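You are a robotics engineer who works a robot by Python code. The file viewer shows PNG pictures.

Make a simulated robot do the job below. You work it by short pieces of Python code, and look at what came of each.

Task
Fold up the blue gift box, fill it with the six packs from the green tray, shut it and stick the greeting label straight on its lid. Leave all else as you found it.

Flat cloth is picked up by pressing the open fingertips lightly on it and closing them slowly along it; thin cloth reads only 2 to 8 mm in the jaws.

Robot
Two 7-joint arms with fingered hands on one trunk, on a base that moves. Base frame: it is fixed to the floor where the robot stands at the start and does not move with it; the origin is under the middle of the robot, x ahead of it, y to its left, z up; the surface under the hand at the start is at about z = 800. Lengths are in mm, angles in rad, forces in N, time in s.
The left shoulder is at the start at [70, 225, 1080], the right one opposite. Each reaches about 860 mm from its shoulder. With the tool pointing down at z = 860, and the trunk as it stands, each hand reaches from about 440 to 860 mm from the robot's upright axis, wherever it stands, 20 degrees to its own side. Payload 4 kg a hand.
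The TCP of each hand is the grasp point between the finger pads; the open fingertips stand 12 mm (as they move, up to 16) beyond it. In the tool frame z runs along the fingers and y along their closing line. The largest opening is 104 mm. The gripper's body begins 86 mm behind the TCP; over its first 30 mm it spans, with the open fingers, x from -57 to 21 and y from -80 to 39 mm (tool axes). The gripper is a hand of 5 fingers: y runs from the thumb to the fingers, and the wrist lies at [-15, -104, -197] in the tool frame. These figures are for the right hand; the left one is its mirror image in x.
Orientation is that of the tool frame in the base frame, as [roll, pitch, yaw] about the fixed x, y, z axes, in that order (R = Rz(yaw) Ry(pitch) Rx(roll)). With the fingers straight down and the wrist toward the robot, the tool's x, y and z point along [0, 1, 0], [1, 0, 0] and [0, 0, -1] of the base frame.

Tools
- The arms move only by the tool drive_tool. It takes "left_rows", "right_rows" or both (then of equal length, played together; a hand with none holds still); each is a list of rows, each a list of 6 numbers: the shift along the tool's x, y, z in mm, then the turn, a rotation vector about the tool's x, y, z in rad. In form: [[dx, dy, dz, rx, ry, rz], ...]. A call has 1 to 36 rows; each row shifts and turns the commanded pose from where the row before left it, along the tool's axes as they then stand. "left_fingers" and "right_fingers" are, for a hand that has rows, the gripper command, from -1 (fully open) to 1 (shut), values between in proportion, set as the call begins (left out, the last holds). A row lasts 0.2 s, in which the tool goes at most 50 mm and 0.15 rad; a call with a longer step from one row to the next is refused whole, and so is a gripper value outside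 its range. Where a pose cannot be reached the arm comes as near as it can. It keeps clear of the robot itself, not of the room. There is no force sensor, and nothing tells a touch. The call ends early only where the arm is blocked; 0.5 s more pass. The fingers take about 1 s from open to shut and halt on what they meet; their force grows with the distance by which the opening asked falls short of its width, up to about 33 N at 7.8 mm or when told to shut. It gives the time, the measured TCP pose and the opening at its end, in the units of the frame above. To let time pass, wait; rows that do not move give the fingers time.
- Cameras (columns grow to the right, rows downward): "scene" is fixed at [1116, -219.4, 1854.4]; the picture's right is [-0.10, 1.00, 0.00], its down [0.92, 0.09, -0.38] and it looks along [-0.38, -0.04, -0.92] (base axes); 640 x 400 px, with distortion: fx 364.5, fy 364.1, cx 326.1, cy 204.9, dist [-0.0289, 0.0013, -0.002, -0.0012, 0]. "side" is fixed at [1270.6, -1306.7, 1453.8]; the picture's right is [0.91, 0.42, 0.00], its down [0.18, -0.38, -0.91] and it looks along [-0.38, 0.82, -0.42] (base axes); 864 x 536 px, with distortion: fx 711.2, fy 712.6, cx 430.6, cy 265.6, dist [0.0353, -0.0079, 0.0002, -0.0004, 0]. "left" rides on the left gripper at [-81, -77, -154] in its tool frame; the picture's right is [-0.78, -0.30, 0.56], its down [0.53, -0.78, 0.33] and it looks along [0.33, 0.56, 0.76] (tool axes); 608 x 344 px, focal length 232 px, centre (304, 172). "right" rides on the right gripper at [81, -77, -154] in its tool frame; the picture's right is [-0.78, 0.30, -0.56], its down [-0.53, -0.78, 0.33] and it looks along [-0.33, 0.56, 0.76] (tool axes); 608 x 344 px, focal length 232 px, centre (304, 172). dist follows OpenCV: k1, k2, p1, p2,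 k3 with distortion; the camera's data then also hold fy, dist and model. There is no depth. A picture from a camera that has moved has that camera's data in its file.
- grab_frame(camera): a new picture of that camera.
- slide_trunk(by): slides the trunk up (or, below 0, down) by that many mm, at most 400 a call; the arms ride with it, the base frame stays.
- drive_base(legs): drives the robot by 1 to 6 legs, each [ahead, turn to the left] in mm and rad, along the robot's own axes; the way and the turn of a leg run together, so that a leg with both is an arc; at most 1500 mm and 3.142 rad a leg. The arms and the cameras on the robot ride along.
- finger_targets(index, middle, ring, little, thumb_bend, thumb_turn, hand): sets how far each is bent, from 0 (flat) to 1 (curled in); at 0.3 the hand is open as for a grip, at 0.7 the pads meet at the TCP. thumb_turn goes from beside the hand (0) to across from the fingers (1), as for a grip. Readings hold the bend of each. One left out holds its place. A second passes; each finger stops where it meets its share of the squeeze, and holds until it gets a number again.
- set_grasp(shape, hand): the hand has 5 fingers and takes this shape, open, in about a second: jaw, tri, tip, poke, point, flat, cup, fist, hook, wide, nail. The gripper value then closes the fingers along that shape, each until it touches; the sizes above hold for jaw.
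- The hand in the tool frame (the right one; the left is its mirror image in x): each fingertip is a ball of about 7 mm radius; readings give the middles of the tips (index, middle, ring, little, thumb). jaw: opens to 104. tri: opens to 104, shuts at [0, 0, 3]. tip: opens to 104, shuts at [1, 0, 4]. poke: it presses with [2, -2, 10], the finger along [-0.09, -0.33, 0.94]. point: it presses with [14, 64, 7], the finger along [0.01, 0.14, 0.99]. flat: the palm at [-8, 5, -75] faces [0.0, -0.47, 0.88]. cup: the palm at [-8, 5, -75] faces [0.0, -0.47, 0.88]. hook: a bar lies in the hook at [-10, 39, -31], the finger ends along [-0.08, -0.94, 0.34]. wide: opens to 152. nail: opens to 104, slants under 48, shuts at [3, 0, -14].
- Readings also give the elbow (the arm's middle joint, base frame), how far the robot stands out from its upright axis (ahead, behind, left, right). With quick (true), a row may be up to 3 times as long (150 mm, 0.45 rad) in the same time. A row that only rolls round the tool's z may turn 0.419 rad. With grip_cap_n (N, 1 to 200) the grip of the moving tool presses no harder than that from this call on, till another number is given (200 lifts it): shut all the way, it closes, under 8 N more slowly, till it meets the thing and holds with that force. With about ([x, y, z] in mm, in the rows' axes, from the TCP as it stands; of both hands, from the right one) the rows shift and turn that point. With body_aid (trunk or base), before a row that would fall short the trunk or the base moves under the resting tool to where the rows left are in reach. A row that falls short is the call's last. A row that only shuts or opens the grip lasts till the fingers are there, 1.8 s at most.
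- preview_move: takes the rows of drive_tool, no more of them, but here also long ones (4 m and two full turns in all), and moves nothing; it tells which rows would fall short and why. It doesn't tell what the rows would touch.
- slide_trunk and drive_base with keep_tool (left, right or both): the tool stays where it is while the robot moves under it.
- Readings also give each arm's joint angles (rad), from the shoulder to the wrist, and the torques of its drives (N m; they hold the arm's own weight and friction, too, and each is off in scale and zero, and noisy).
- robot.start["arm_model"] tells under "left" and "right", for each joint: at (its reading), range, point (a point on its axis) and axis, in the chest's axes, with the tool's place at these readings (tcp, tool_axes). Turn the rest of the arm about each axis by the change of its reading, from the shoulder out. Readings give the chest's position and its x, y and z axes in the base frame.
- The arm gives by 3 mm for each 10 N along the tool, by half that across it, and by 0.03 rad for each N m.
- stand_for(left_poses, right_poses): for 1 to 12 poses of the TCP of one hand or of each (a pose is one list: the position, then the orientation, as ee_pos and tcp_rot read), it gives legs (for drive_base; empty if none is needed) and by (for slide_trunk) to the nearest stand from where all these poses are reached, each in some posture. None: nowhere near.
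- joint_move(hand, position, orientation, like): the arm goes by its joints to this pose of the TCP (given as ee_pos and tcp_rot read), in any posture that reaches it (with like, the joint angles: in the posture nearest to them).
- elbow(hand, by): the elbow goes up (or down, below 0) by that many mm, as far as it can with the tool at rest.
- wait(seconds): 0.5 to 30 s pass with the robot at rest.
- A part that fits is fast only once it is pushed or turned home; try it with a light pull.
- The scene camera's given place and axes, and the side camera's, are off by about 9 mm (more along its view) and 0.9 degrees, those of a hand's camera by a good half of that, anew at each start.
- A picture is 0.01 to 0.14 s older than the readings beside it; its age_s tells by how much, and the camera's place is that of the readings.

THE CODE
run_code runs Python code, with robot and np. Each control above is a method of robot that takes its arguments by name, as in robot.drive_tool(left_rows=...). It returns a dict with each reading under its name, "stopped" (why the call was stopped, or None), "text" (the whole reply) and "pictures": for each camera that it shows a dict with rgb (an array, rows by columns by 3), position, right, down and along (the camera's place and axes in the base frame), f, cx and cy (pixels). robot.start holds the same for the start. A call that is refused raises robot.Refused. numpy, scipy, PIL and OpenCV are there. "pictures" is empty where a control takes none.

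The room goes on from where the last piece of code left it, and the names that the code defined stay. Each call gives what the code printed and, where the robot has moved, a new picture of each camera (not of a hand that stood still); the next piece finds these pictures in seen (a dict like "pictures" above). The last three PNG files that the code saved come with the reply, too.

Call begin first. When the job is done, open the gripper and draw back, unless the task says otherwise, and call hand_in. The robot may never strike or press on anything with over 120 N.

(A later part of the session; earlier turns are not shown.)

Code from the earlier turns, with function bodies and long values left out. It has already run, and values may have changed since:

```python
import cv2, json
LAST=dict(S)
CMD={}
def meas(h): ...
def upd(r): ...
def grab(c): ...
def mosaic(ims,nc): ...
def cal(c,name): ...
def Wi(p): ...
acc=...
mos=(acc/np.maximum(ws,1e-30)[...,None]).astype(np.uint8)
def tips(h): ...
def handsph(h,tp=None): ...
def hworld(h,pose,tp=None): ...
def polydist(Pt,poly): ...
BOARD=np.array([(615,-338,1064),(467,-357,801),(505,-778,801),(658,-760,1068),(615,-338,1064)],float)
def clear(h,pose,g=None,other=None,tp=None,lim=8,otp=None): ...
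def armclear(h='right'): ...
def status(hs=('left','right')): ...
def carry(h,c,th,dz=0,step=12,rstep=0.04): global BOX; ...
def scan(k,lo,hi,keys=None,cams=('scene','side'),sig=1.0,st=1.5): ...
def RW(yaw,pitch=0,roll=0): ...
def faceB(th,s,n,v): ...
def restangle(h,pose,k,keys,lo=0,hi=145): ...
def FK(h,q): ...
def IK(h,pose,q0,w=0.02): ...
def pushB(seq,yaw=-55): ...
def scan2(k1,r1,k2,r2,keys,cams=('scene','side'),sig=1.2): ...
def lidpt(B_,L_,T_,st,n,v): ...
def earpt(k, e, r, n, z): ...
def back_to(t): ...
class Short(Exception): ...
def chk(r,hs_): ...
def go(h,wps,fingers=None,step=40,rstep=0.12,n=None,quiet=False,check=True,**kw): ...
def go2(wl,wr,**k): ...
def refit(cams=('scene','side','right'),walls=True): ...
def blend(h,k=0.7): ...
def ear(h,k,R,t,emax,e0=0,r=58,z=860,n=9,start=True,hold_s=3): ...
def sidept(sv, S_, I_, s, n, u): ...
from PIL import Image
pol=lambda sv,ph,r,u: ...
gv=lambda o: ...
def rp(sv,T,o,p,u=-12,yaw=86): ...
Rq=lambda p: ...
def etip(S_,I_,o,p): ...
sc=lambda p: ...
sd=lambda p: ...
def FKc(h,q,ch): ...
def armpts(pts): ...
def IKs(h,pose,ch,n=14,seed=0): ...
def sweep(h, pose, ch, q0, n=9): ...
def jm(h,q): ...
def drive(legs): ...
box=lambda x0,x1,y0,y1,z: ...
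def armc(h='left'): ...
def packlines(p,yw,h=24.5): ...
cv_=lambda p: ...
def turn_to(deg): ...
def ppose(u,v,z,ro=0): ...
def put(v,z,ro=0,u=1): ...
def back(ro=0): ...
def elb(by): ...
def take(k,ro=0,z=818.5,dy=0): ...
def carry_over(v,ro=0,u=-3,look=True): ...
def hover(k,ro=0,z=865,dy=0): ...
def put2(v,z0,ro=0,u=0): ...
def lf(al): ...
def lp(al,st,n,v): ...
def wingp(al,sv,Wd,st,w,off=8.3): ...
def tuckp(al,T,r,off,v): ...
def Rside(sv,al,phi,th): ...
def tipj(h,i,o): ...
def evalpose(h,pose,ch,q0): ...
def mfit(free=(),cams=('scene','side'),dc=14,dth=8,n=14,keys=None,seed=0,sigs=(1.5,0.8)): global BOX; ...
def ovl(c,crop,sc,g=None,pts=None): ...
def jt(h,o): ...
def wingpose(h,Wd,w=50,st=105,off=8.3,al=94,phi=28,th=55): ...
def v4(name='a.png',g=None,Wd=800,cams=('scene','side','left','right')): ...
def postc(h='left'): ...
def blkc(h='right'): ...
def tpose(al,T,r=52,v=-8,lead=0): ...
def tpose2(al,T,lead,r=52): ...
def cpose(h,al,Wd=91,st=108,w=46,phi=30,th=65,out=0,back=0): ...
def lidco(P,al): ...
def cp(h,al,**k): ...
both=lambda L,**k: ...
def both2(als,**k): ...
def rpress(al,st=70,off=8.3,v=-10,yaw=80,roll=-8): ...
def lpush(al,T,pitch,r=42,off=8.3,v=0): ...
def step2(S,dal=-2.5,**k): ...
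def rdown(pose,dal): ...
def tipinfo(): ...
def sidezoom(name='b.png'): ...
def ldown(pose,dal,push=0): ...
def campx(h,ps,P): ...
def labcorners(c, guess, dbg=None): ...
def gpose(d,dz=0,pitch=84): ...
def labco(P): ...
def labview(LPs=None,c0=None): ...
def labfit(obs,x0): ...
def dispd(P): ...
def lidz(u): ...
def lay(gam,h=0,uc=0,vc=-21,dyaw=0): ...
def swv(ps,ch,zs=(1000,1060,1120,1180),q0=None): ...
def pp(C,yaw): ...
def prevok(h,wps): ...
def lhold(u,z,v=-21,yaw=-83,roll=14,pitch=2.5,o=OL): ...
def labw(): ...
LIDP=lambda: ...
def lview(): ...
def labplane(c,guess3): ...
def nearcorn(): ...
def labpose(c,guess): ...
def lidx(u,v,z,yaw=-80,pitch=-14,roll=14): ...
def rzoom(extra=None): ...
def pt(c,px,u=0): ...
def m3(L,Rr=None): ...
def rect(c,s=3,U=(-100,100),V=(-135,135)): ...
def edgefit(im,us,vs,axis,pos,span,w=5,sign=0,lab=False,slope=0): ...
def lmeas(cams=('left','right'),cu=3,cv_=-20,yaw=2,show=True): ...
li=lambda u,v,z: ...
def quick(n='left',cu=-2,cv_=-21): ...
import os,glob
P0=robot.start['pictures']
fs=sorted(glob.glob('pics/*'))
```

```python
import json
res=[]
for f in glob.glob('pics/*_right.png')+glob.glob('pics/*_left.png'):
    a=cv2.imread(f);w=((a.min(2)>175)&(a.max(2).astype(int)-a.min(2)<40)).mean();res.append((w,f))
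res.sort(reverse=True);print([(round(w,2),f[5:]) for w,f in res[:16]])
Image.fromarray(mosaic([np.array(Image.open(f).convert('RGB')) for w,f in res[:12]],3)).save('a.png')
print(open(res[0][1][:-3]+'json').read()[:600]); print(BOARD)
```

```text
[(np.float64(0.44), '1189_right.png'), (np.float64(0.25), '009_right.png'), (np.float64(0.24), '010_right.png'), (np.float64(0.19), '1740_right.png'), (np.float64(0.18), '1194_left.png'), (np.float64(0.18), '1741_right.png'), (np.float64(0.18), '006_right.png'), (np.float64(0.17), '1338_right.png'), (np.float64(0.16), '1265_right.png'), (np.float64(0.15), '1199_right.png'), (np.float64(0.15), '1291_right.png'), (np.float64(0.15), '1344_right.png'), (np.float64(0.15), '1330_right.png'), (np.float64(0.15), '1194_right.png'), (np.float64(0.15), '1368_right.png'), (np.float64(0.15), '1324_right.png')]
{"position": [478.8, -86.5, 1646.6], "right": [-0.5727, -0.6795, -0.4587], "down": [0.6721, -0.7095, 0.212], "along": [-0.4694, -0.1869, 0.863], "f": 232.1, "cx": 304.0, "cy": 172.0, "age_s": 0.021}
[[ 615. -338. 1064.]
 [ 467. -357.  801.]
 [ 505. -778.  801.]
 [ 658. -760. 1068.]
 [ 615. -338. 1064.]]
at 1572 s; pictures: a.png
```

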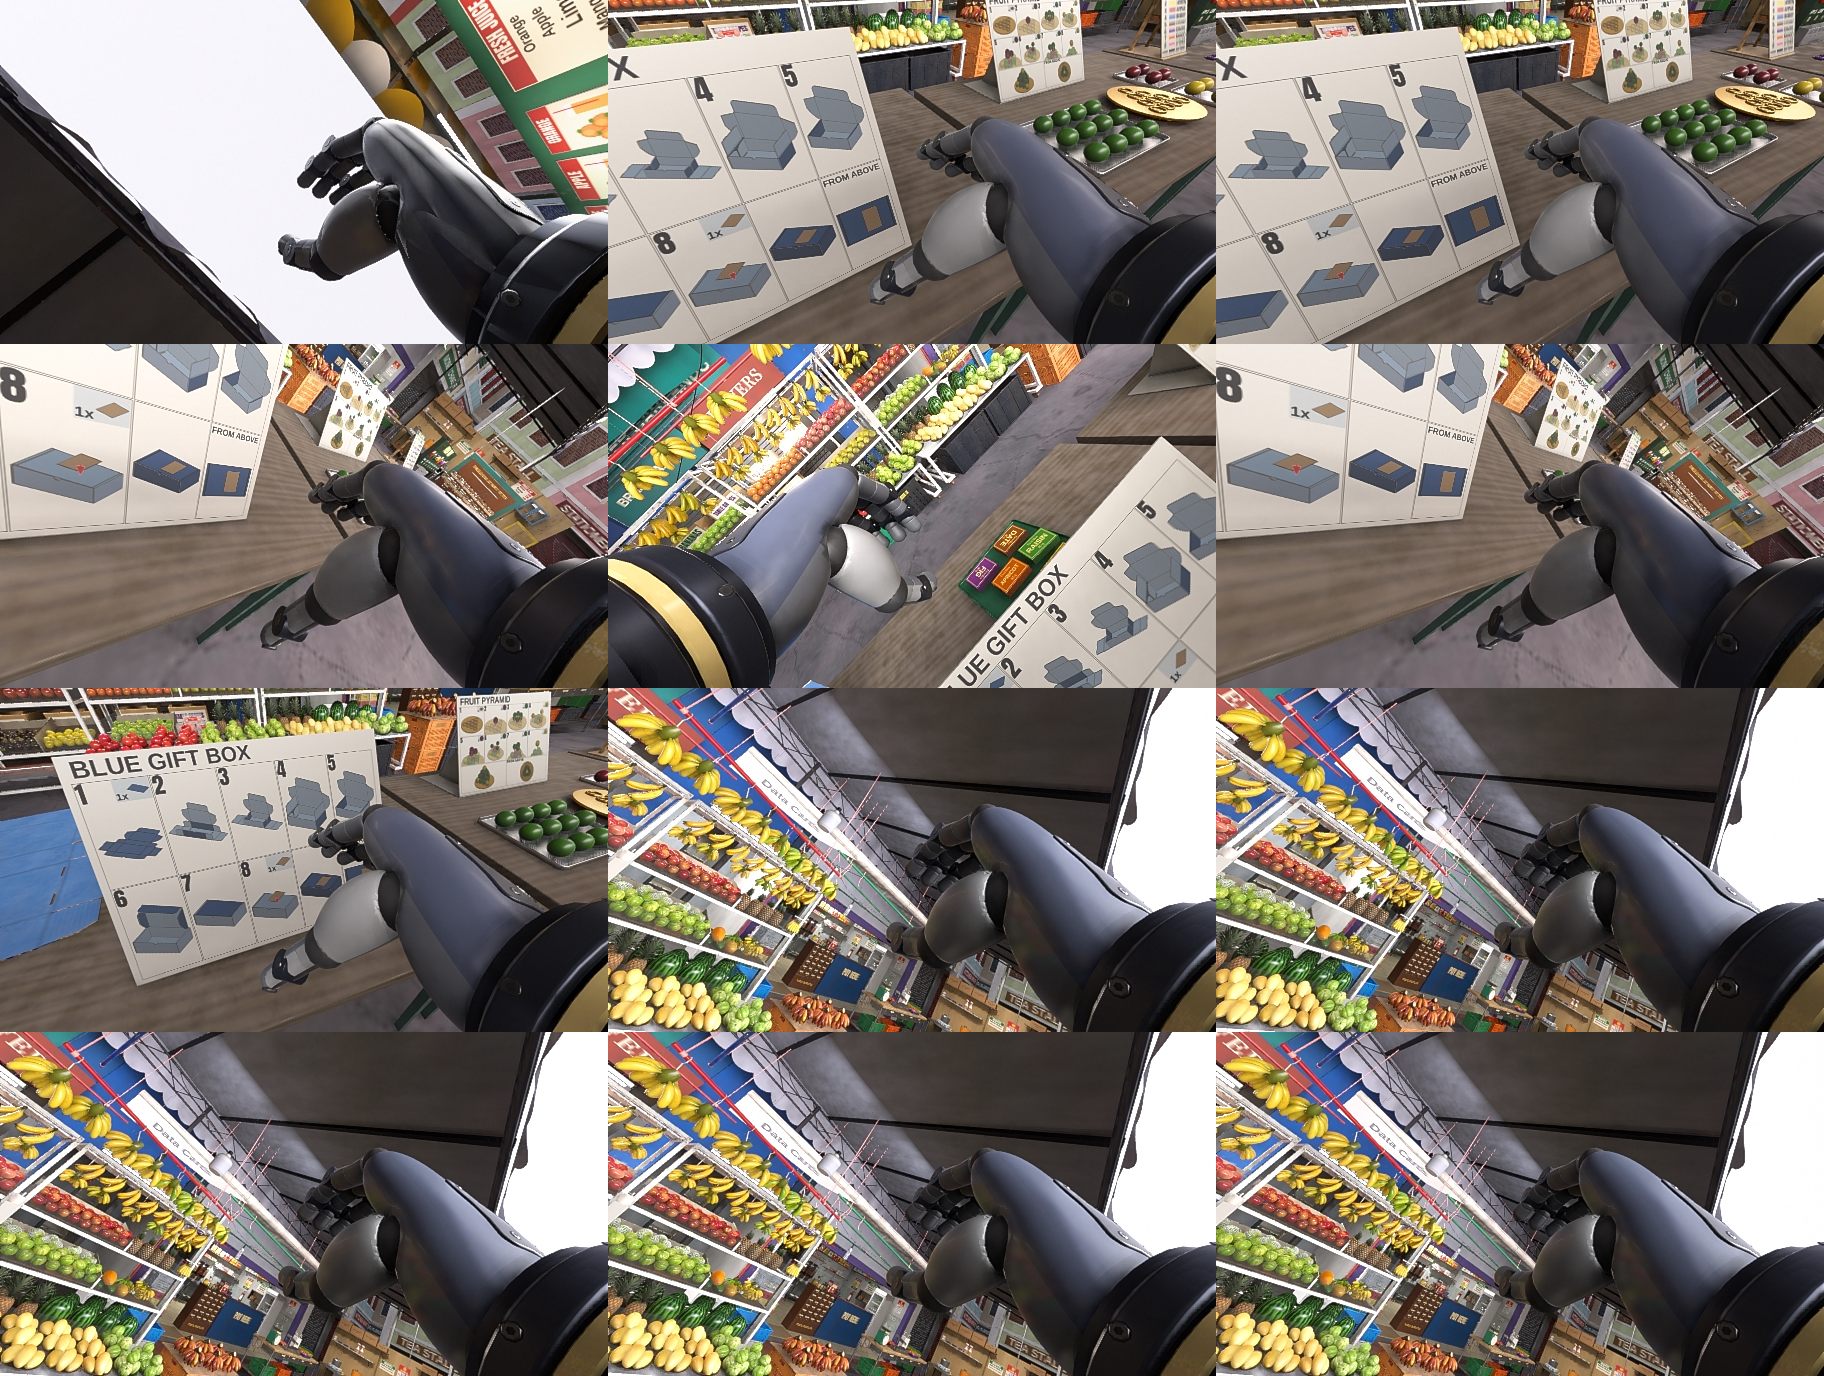

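```python
a=np.array(Image.open('pics/1741_right.png').convert('RGB'))[70:190,0:270]
b=np.array(Image.open('pics/009_right.png').convert('RGB'))[170:290,40:310]
Image.fromarray(np.vstack([cv2.resize(x,None,fx=6,fy=6,interpolation=cv2.INTER_CUBIC) for x in (a,b)])).save('a.png')
```

```text
at 1572 s; pictures: a.png
```

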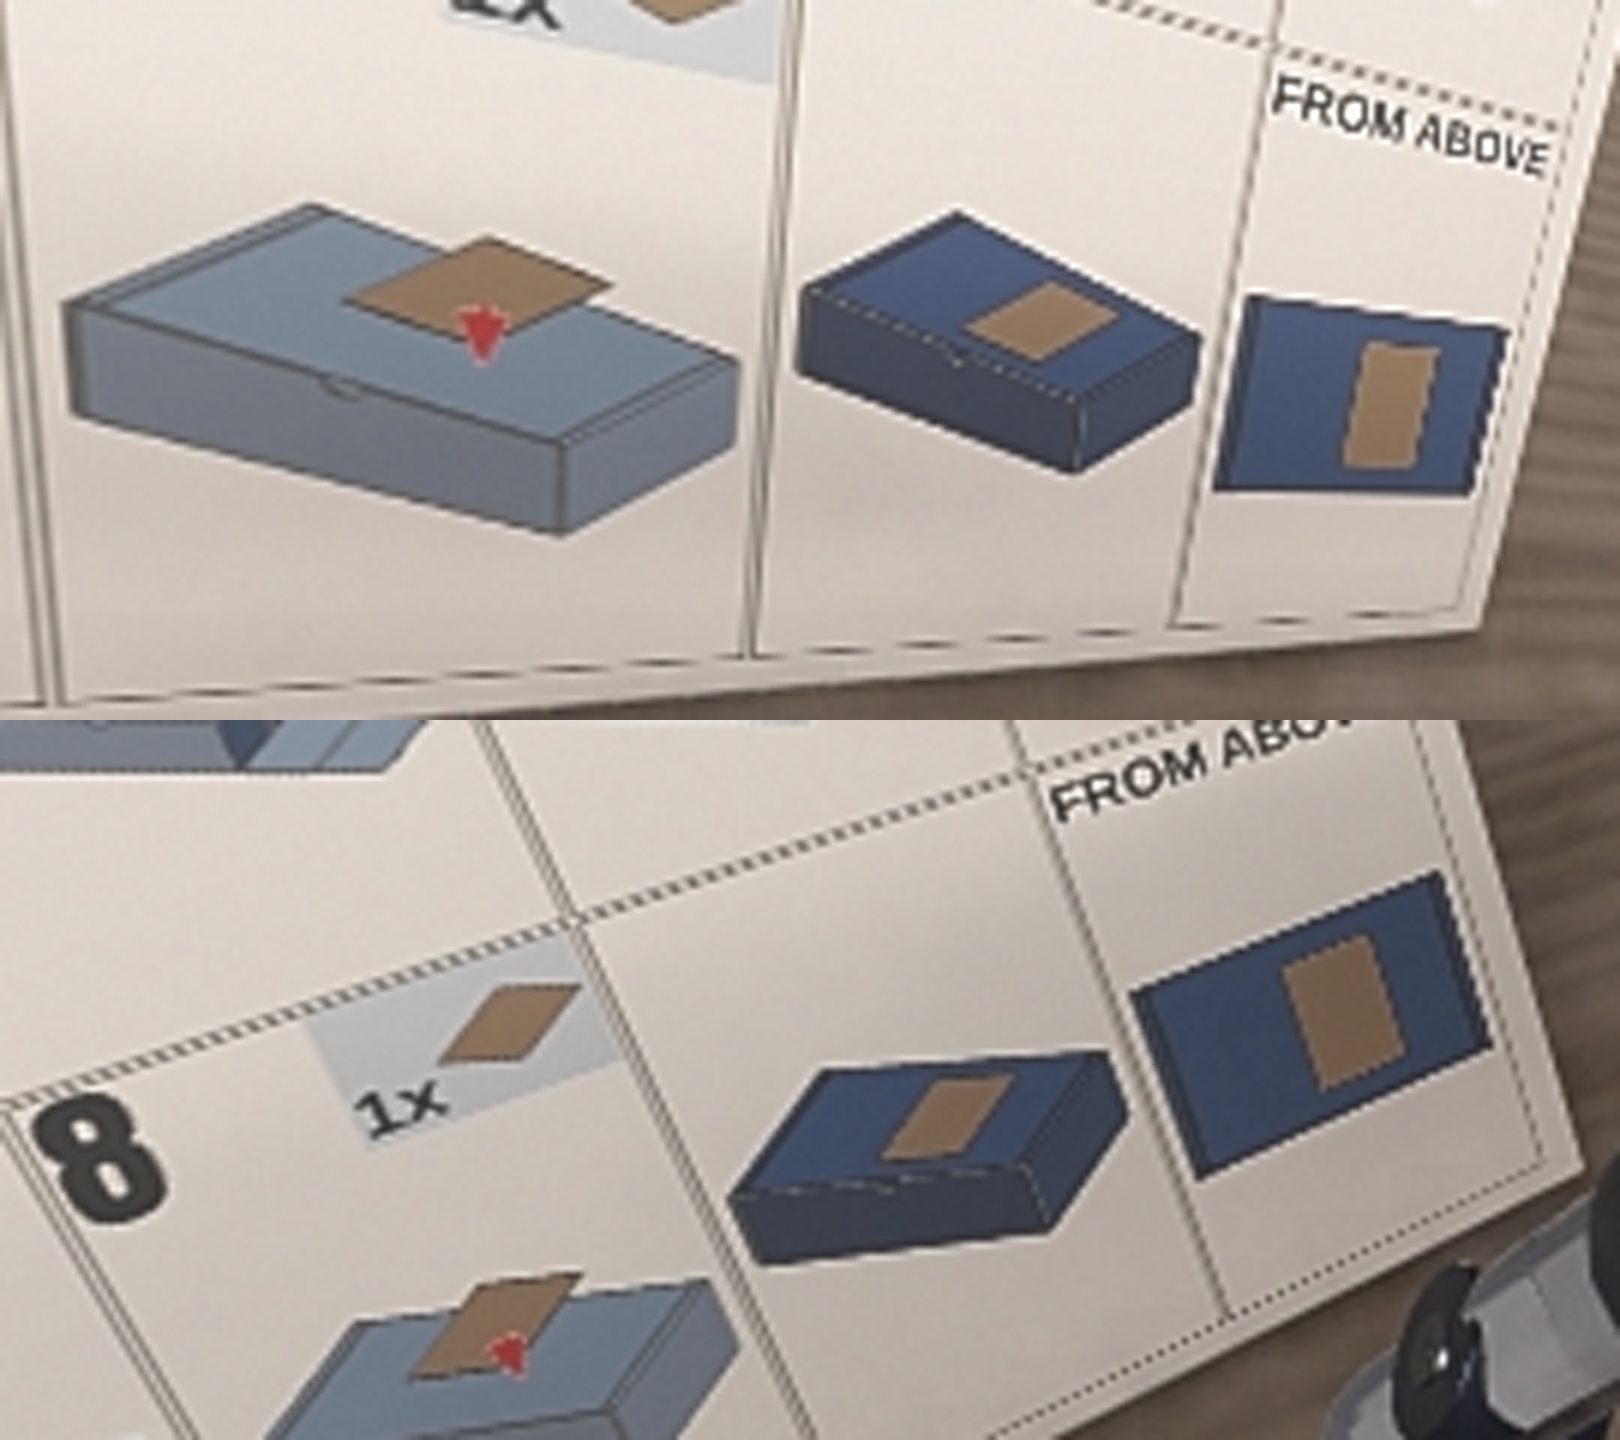

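```python
for B_,L_ in [([(1246,293),(1511,329),(1471,497),(1213,491)],[(1366,340),(1441,348),(1415,470),(1343,467)]),([(1129,994),(1438,869),(1495,1047),(1198,1183)],[(1281,966),(1369,932),(1408,1054),(1320,1094)])]:
    H=cv2.getPerspectiveTransform(np.float32(B_),np.float32([(84,128),(84,-128),(-84,-128),(-84,128)]))
    q=cv2.perspectiveTransform(np.float32([L_]),H)[0];print(q.round(1).tolist(),q.mean(0).round(1))
```

```text
[[57.79999923706055, 16.600000381469727], [58.5, -58.29999923706055], [-58.5, -59.29999923706055], [-58.29999923706055, 14.199999809265137]] [ -0.1 -21.7]
[[57.70000076293945, 15.399999618530273], [55.79999923706055, -58.5], [-57.0, -57.29999923706055], [-57.400001525878906, 19.100000381469727]] [ -0.2 -20.3]
at 1572 s; pictures: none, as the robot has not moved
```

```python
lp=lambda u,v,z:lidx(u,v,z,-75,-8,12)
wp=[lp(-3,-22,905),lp(-3,-22,891),lp(-3,-22,881)]
assert prevok('left',wp)
go('left',wp[:1],step=15);go('left',wp[1:2],step=3)
print([k for k in LAST.keys()])
def tq():
    for k in LAST:
        if 'torq' in k and 'left' in k: return np.array(LAST[k])
print(Wi(np.array(tips('left'))).round(1), tq())
for z in (887,885,883):
    go('left',[lp(-3,-22,z)],step=1.0,quiet=True)
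    print(z,Wi(np.array(tips('left'))).round(1)[0],(meas('left')[0]-CMD['left'][0]).round(1),tq())
upd(robot.wait(seconds=2))
sidezoom();lmeas(cu=-3,cv_=-22,yaw=0)
```

```text
every row is in reach
left fingertips at the last pose, as now bent (base frame): [[716.0, 208.0, 881.0], [733.0, 209.0, 885.0], [749.0, 209.0, 892.0], [760.0, 206.0, 906.0], [717.0, 257.0, 890.0]]
L [ -3.9   1.1 913.5] err [ 0.2 -0.5  0.1] [-0.1  0.1  0.1] j [ 1.1  0.6 -1.2  1.4  1.3 -1.1 -0.5] elb [ 504.  558. 1114.] 
L [ -2.7  -0.1 899.9] err [ 1.4 -1.6  0.5] [-0.1  0.1  0.1] j [ 1.1  0.6 -1.2  1.4  1.3 -1.  -0.6] elb [ 506.  558. 1109.] 
['stopped', 'text', 't', 'left_ee_pos', 'left_tcp_rot', 'left_opening', 'left_shape', 'left_bend', 'left_fingertips', 'left_joint angles', 'left_joint torques', 'left_elbow', 'right_ee_pos', 'right_tcp_rot', 'right_opening', 'right_shape', 'right_bend', 'right_fingertips', 'right_joint angles', 'right_joint torques', 'right_elbow', 'trunk travel left (down, up)', 'robot x, y, heading', 'stands out', 'chest position', 'chest axes', 'pictures', 'arm_model', "right joints allow a turn about the tool's z of", "left joints allow a turn about the tool's z of", 'left hand out of reach, approached as far as the arm can', 'right hand out of reach, approached as far as the arm can']
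[[ -1.9 -22.9 891.9]
 [ 14.7 -19.  894.6]
 [ 31.1 -17.8 902.5]
 [ 42.6 -18.3 916.4]
 [ -8.9  24.7 900.6]] [17.1  2.2  6.8  1.   0.1  0.8 -0.2]
887 [ -2.9 -22.9 888.6] [-0.4 -1.3  0.9] [16.   3.2  6.1  1.2  0.2  0.6 -0.2]
885 [ -2.4 -24.4 888.5] [-0.2 -2.8  2.8] [14.6  3.2  5.3  0.6  0.1  0.4 -0.3]
883 [ -3.6 -21.7 886.9] [-0.4 -1.1  3.7] [13.9  2.7  4.3 -0.4 -0.2  0.3 -0.3]
left label {'near': (-58.8, -0.33, 0.07), 'far': (52.6, 1.25, 0.69), 'right': (-60.2, 1.11, 0.23), 'left': (14.1, -0.59, 0.05)} 
     lid {'front': (-80.6, -0.28, 0.04), 'back': (78.0, -0.23, 1.02), 'right': (-116.7, -0.82, 0.07), 'left': (112.0, 0.0, 0.0)}
right label {'near': (-57.8, -0.34, 0.08), 'far': (56.8, 3.87, 0.47), 'right': (-59.7, 0.06, 0.08), 'left': (17.7, 0.26, 0.09)} 
     lid {'front': (-80.1, -0.38, 0.07), 'back': (81.7, -0.73, 0.18), 'right': (-116.7, -0.27, 0.09), 'left': (120.0, 0.01, 0.2)}
at 1579 s; pictures: scene, left, side, b.png, a.png
```

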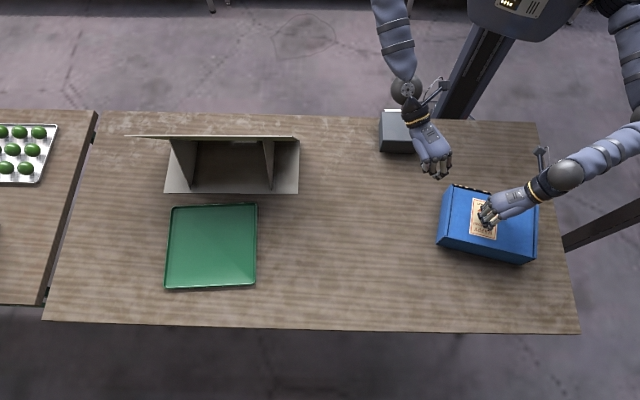

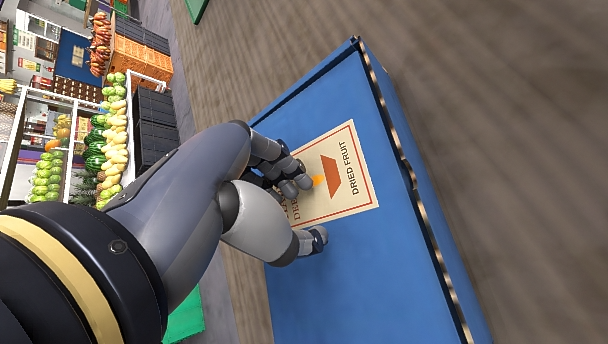

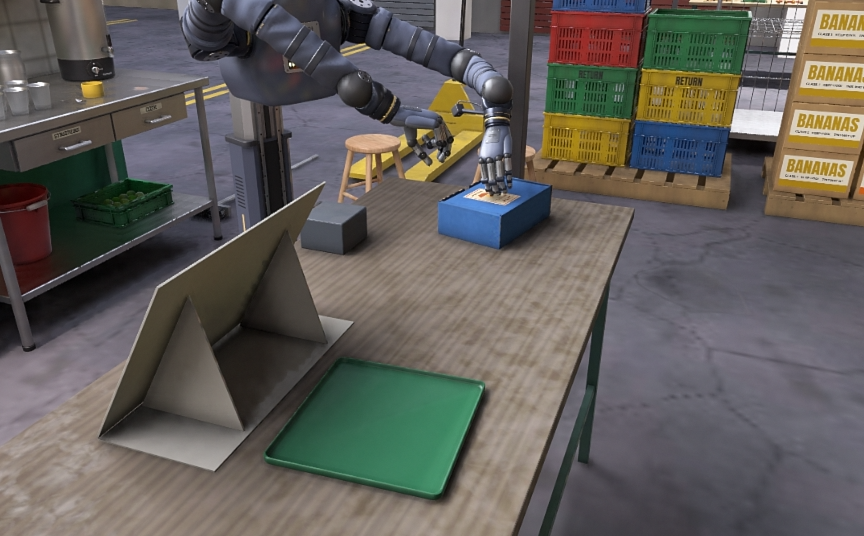

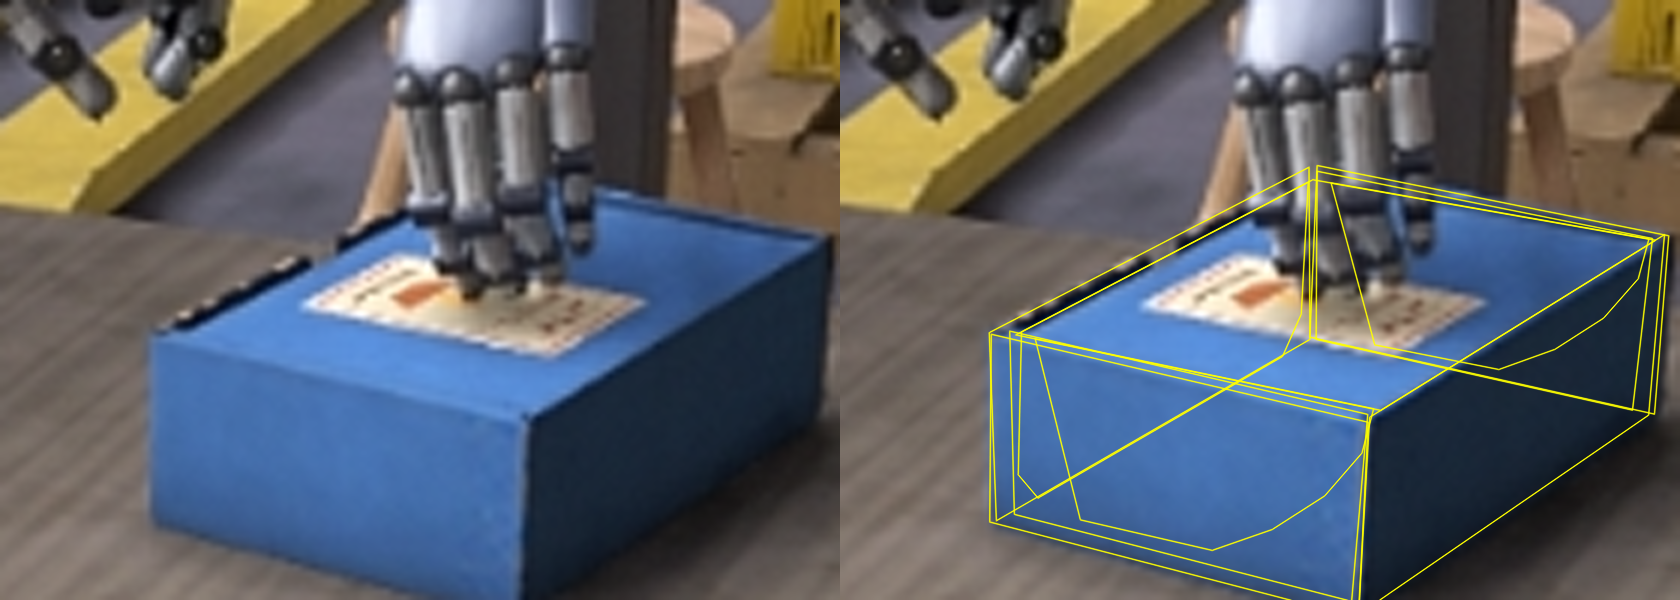

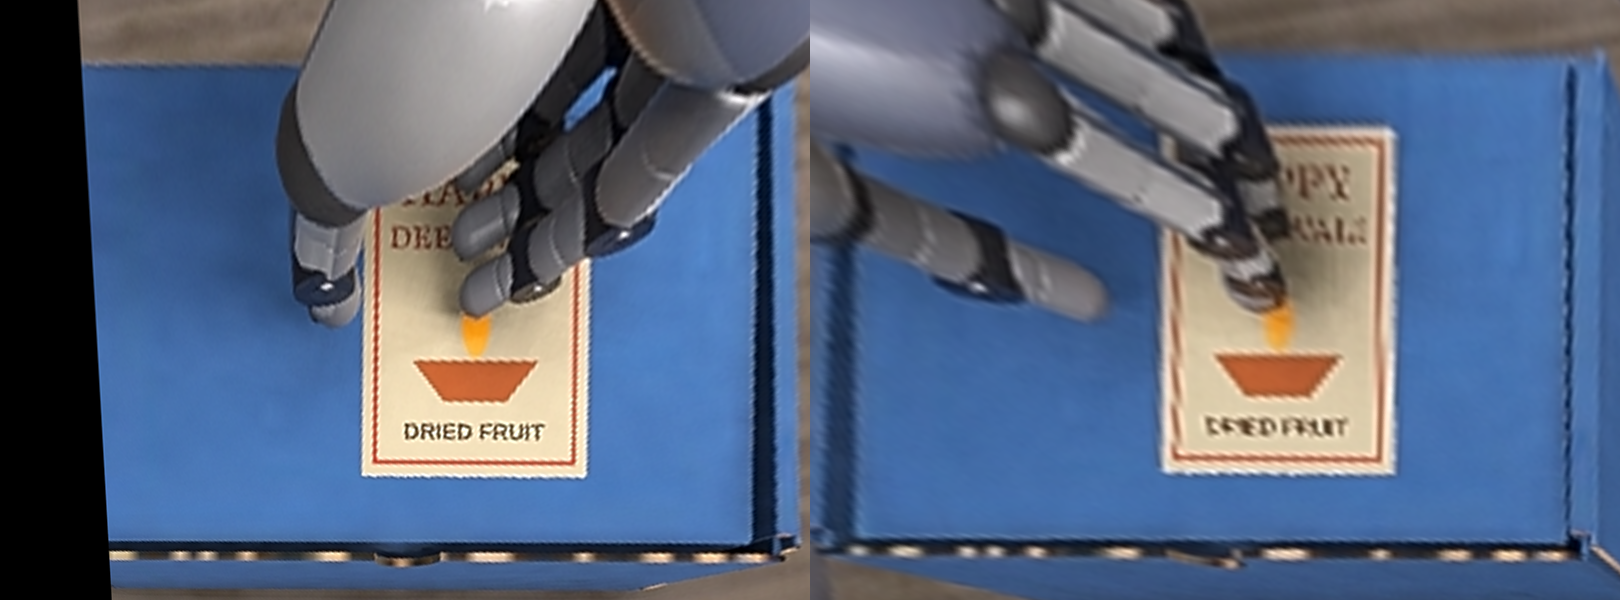

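```python
for z in (880,877.5):
    go('left',[lp(-3,-22,z)],step=1.0,quiet=True)
    print(z,Wi(np.array(tips('left'))).round(1)[:2].tolist(),(meas('left')[0]-CMD['left'][0]).round(1),tq(),LAST['left_bend'])
upd(robot.wait(seconds=3))
sidezoom();lmeas(cu=-3,cv_=-22,yaw=0)
```

```text
880 [[-4.6, -21.7, 886.9], [12.6, -17.3, 889.4]] [-0.8  0.2  6. ] [10.9  1.9  2.8  0.5  0.1  0.3 -0.2] [0.58, 0.57, 0.57, 0.57, 0.57, 1.0]
877.5 [[-3.2, -22.2, 886.3], [12.9, -18.8, 889.7]] [-0.7 -1.3  8.7] [ 9.   1.7  1.7 -1.1 -0.3  0.1 -0.3] [0.58, 0.57, 0.57, 0.57, 0.57, 1.0]
left label {'near': (-60.2, -0.48, 0.08), 'far': (54.6, -6.27, 0.84), 'right': (-59.6, 0.63, 0.2), 'left': (14.3, -0.67, 0.07)} 
     lid {'front': (-81.8, -0.22, 0.03), 'back': (80.1, -5.21, 0.91), 'right': (-115.2, -0.84, 0.07), 'left': (112.0, 0.0, 0.0)}
right label {'near': (-58.9, -0.23, 0.08), 'far': (55.5, 1.36, 0.3), 'right': (-61.8, 0.09, 0.09), 'left': (14.9, 0.29, 0.08)} 
     lid {'front': (-81.0, -0.37, 0.07), 'back': (79.4, -0.02, 0.18), 'right': (-118.5, -0.21, 0.08), 'left': (116.4, 0.36, 0.16)}
at 1584 s; pictures: scene, side, b.png, a.png
```

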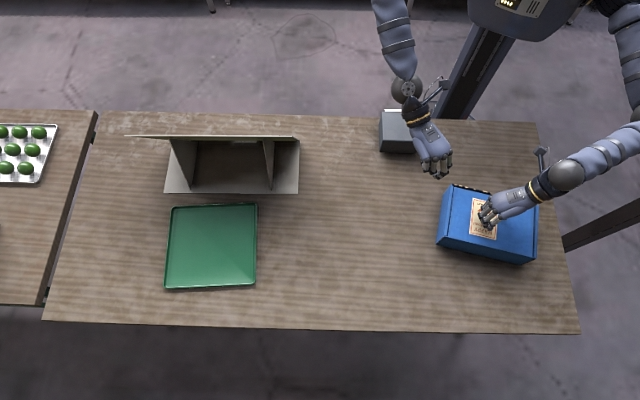

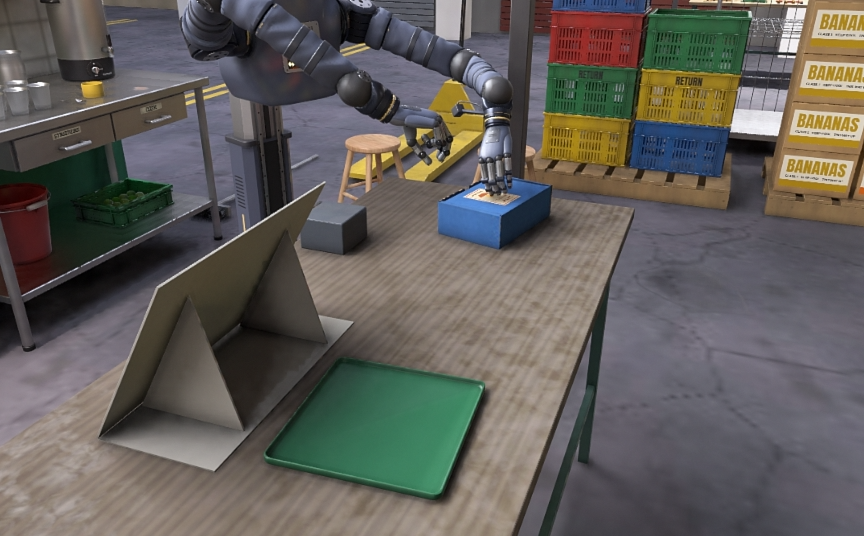

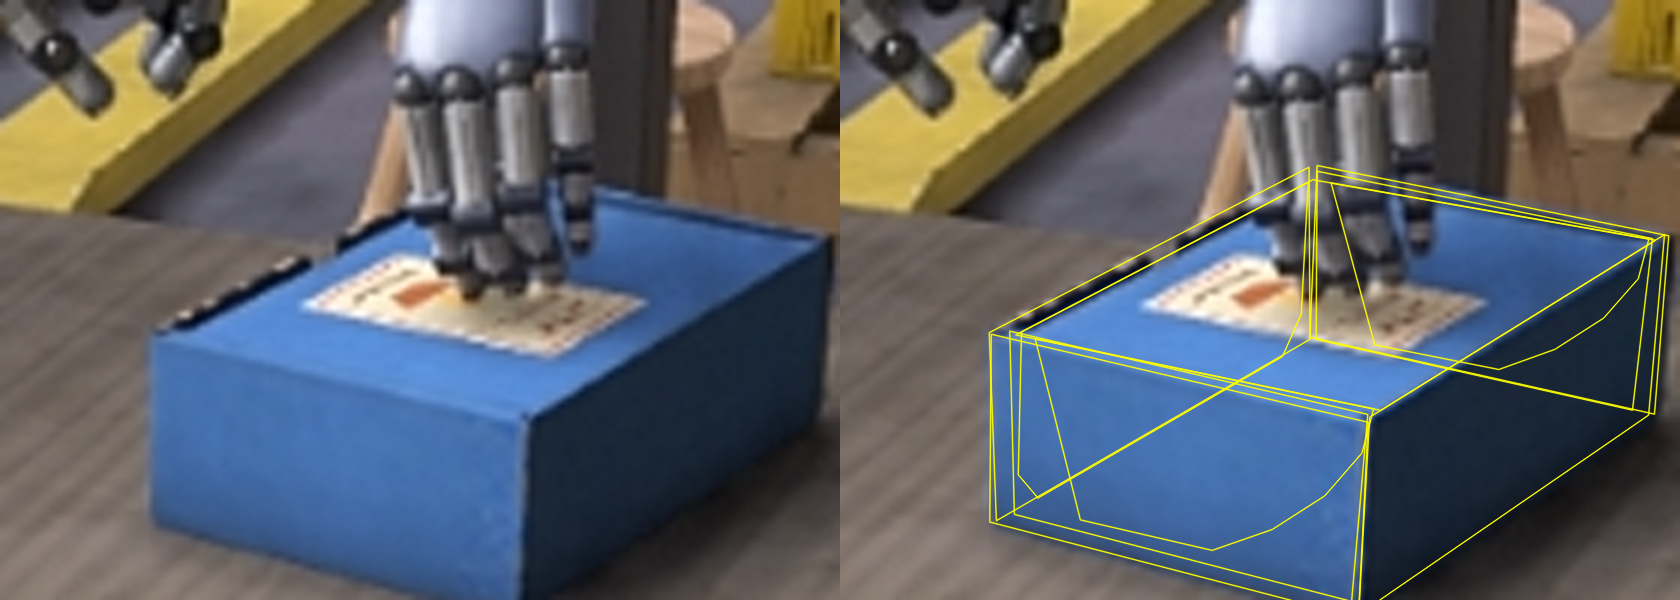

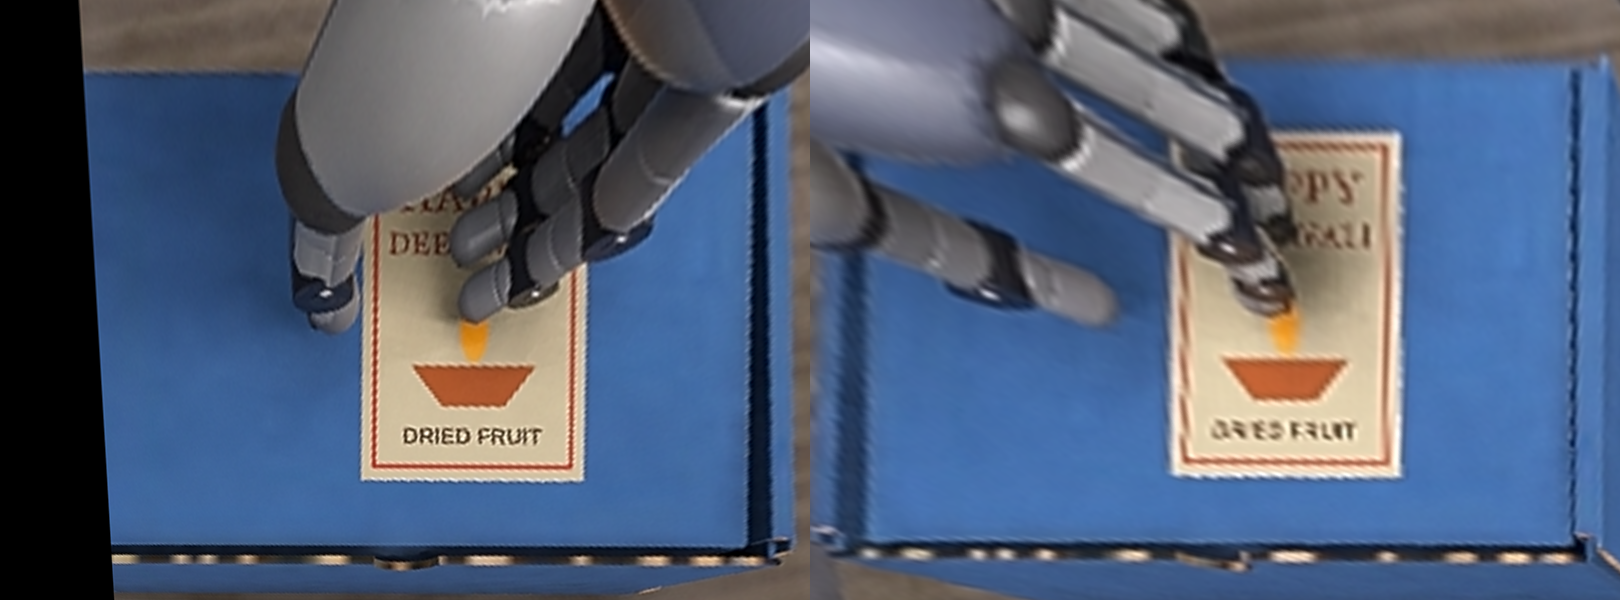

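```python
zc=lambda u:888+(u+3)*0.0227
def pressat(u,v,d=9.5,hold=1.2):
    wp=[lp(u,v,zc(u)+9),lp(u,v,zc(u)+2),lp(u,v,zc(u)-d),lp(u,v,zc(u)+9)]
    import io,contextlib
    with contextlib.redirect_stdout(io.StringIO()): ok=prevok('left',wp)
    assert ok
    go('left',wp[:1],step=12,quiet=True);go('left',wp[1:2],step=4,quiet=True);t0=tq()
    go('left',wp[2:3],step=1.6,quiet=True);upd(robot.wait(seconds=hold))
    print((u,v),Wi(np.array(tips('left'))).round(1)[0],'dz',(meas('left')[0]-CMD['left'][0]).round(1)[2],'dtau',(t0-tq()).round(1)[[0,2]])
    go('left',wp[3:],step=3,quiet=True)
go('left',[lp(-3,-22,897)],step=2.5,quiet=True)
for u,v in [(41,-22),(41,-48),(41,4),(-47,4),(-47,-22),(-47,-48)]:
    pressat(u,v)
go('left',[lp(-30,-20,905),li(30,40,915)],step=15)
lmeas(cu=-3,cv_=-22,yaw=0)
```

```text
(41, -22) [ 41.3 -24.5 889.8] dz 9.6 dtau [6.8 4.4]
(41, -48) [ 41.  -49.4 888.7] dz 8.8 dtau [7.6 4.4]
(41, 4) [ 41.3   3.  889. ] dz 8.8 dtau [7.4 4.1]
(-47, 4) [-46.9   2.8 885.7] dz 7.5 dtau [5.7 4.4]
(-47, -22) [-48.4 -22.3 885.6] dz 7.5 dtau [6.  4.4]
(-47, -48) [-48.2 -50.2 886. ] dz 7.8 dtau [7.1 5. ]
L [ 24.5  61.9 927.3] err [-2.2 -0.2  1. ] [ 0.2  0.  -0.2] j [ 1.2  0.7 -1.2  1.4  1.2 -1.1 -0.5] elb [ 505.  576. 1130.] 
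left label {'near': (-59.4, -0.53, 0.05), 'far': (53.8, -0.47, 0.04), 'right': (-59.3, -1.06, 0.06), 'left': (16.0, -0.86, 0.06)} 
     lid {'front': (-81.0, -0.33, 0.05), 'back': (77.3, 0.09, 0.13), 'right': (-114.6, -0.99, 0.07), 'left': (116.8, -0.29, 0.05)}
right label {'near': (-58.6, -0.35, 0.07), 'far': (56.3, -0.77, 0.07), 'right': (-61.5, 0.0, 0.08), 'left': (15.4, 0.09, 0.09)} 
     lid {'front': (-80.8, -0.44, 0.07), 'back': (79.6, -0.88, 0.14), 'right': (-118.4, -0.5, 0.07), 'left': (116.7, 0.23, 0.14)}
at 1630 s; pictures: scene, left, side, a.png
```

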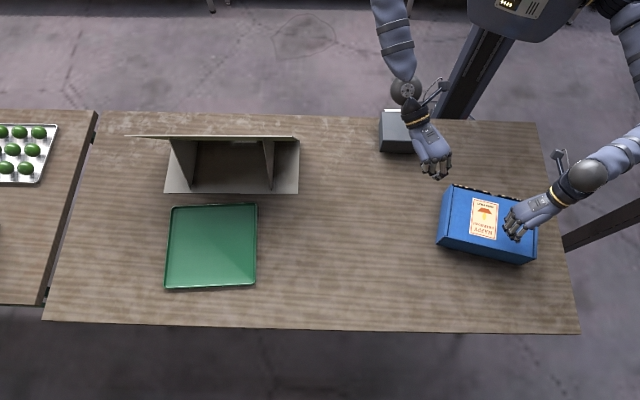

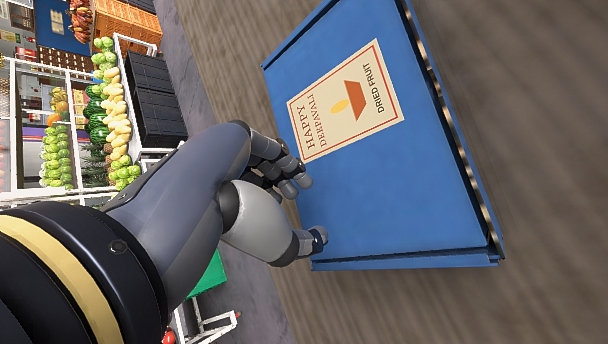

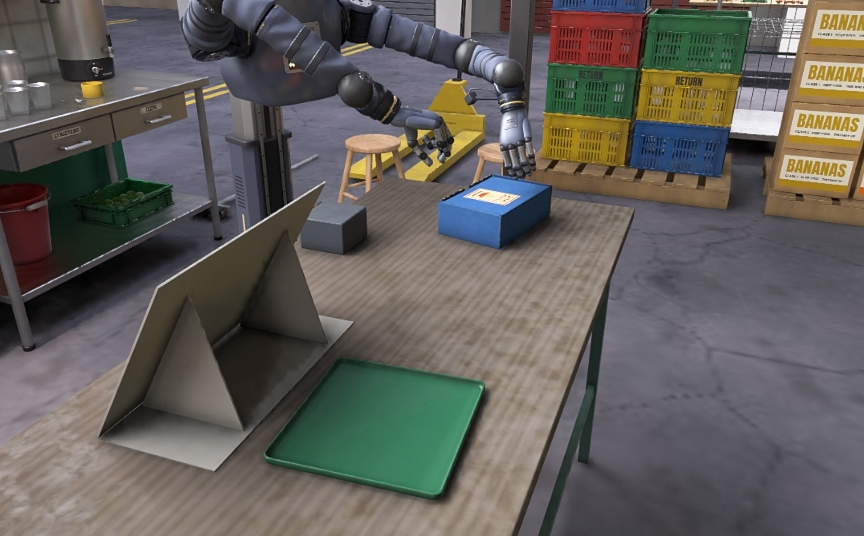

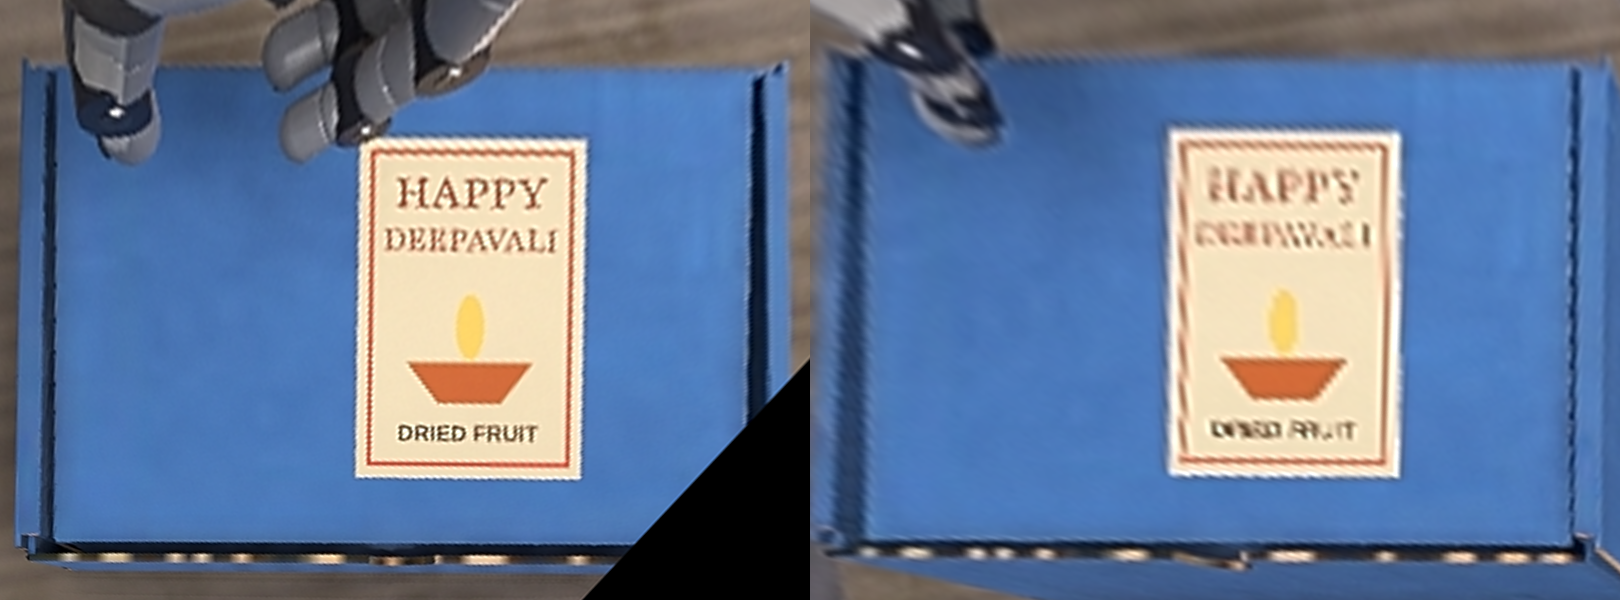

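```python
wp=[lidx(-3,-71,903),lidx(-3,-71,892),lidx(-3,-70,886.0),lidx(-3,-56,886.0)]
assert prevok('left',wp)
go('left',wp[:1],step=15,quiet=True);go('left',wp[1:2],step=4,quiet=True);go('left',wp[2:3],step=1.5,quiet=True)
def q2():
    c=cal(grab('left'),'left');im,us,vs=rect(c)
    a=edgefit(im,us,vs,'v',16,(-50,30),7,-1,True);r=edgefit(im,us,vs,'v',-60,(-55,-25),7,1,True);s=edgefit(im,us,vs,'v',-115,(-70,-20),5,1)
    return 'left edge',a,'right edge',r,'lid side',s,'gap',round(r[0]-s[0],1)
print(Wi(np.array(tips('left'))).round(1)[0],q2())
for v in (-64,-61,-58.5):
    go('left',[lidx(-3,v,886.0)],step=1.2,quiet=True)
    print(v,Wi(np.array(tips('left'))).round(1)[0],q2())
lmeas(cu=-3,cv_=-22,yaw=0)
```

```text
every row is in reach
left fingertips at the last pose, as now bent (base frame): [[708.0, 175.0, 887.0], [725.0, 175.0, 891.0], [740.0, 172.0, 898.0], [751.0, 167.0, 912.0], [713.0, 222.0, 901.0]]
[ -6.  -71.6 885.7] ('left edge', (13.7, -0.6, 0.03), 'right edge', (-60.3, -0.95, 0.04), 'lid side', (-115.3, -0.8, 0.06), 'gap', 55.0)
-64 [ -7.8 -63.4 887.3] ('left edge', (15.1, -0.48, 0.04), 'right edge', (-59.5, -0.72, 0.04), 'lid side', (-114.8, -0.67, 0.05), 'gap', 55.3)
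-61 [ -6.4 -63.  887.4] ('left edge', (15.3, -0.41, 0.03), 'right edge', (-59.1, -0.62, 0.04), 'lid side', (-114.4, -0.54, 0.06), 'gap', 55.3)
-58.5 [ -6.8 -63.  886.3] ('left edge', (14.2, -0.55, 0.03), 'right edge', (-60.0, -0.8, 0.04), 'lid side', (-115.1, -0.67, 0.06), 'gap', 55.1)
left label {'near': (-60.3, -0.46, 0.06), 'far': (54.9, 7.01, 0.9), 'right': (-58.8, 1.82, 1.06), 'left': (14.2, -0.53, 0.03)} 
     lid {'front': (-82.0, -0.26, 0.05), 'back': (79.7, 0.62, 1.02), 'right': (-116.2, -1.43, 0.32), 'left': (112.0, 0.0, 0.0)}
right label {'near': (-58.6, -0.53, 0.08), 'far': (53.8, 2.37, 1.25), 'right': (-59.7, 2.73, 0.41), 'left': (15.6, 0.15, 0.08)} 
     lid {'front': (-80.8, -0.44, 0.07), 'back': (80.4, -1.9, 1.02), 'right': (-118.2, -0.44, 0.09), 'left': (116.8, 0.29, 0.13)}
at 1638 s; pictures: scene, left, side, a.png
```

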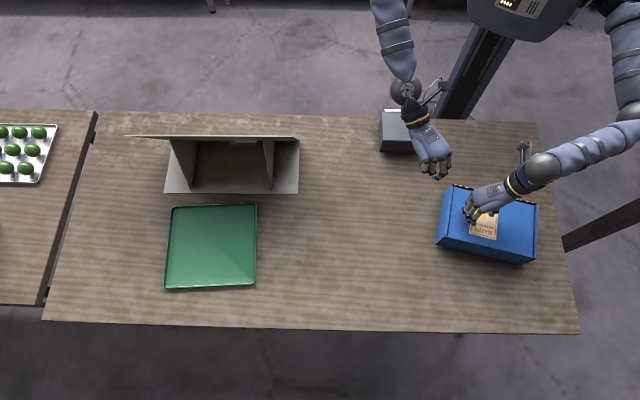

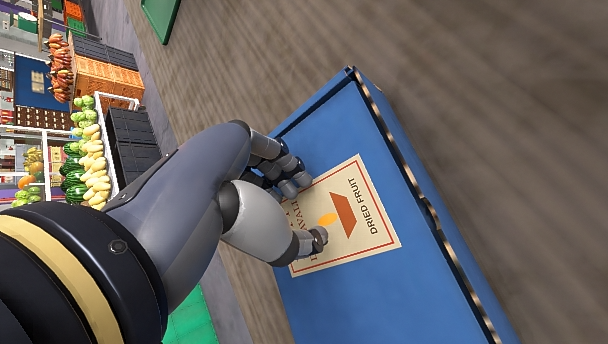

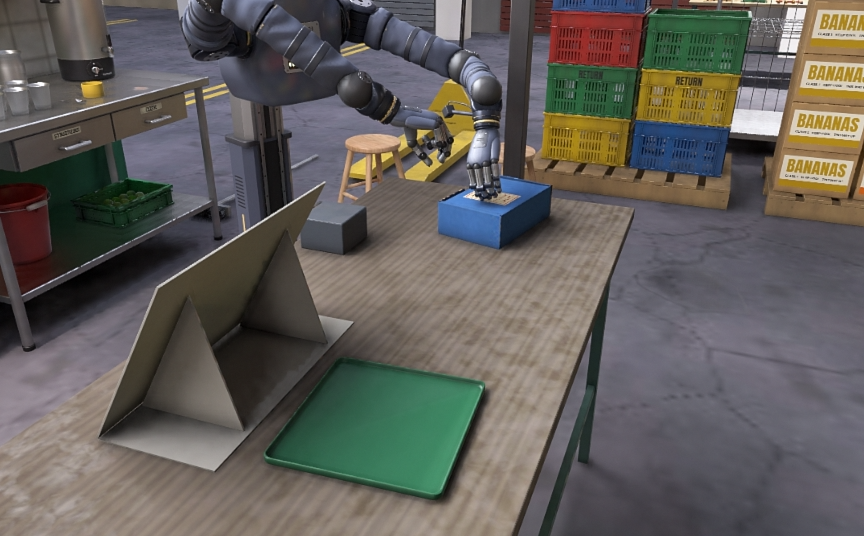

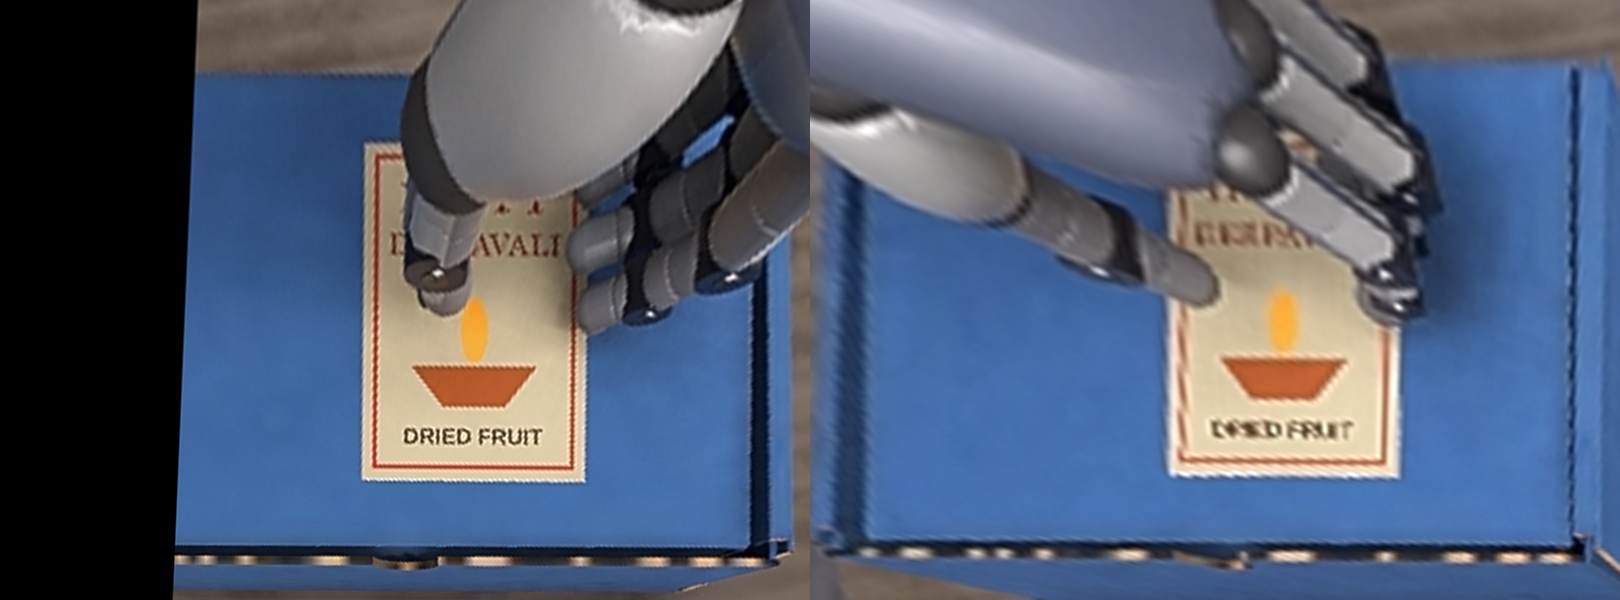

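```python
for v in (-56,-53.5,-51):
    go('left',[lidx(-3,v,886.0)],step=1.2,quiet=True)
    t=Wi(np.array(tips('left'))).round(1)[0];q=q2();print(v,t,q,tq())
    if q[-1]>56.8 or t[1]>-57: break
lmeas(cu=-3,cv_=-22,yaw=0)
```

```text
-56 [ -6.2 -56.7 886.8] ('left edge', (21.5, -0.61, 0.03), 'right edge', (-53.5, 0.05, 0.04), 'lid side', (-119.4, 0.05, 0.04), 'gap', 65.9) [17.9  2.5  6.2  0.2 -0.3  0.2 -0.3]
left label {'near': (-60.0, -0.52, 0.07), 'far': (53.8, 3.4, 1.22), 'right': (-60.7, -7.98, 1.16), 'left': (21.3, -0.36, 0.03)} 
     lid {'front': (-81.6, -0.37, 0.05), 'back': (82.2, 0.49, 1.23), 'right': (-119.0, 3.36, 0.66), 'left': (112.0, 0.0, 0.0)}
right label {'near': (-58.9, -0.6, 0.08), 'far': (54.6, 8.53, 0.68), 'right': (-57.3, -4.97, 0.85), 'left': (17.5, -0.36, 0.9)} 
     lid {'front': (-81.0, -0.54, 0.07), 'back': (80.8, -3.46, 0.97), 'right': (-121.3, -0.23, 0.06), 'left': (121.0, 0.01, 0.17)}
at 1639 s; pictures: scene, left, side, a.png
```

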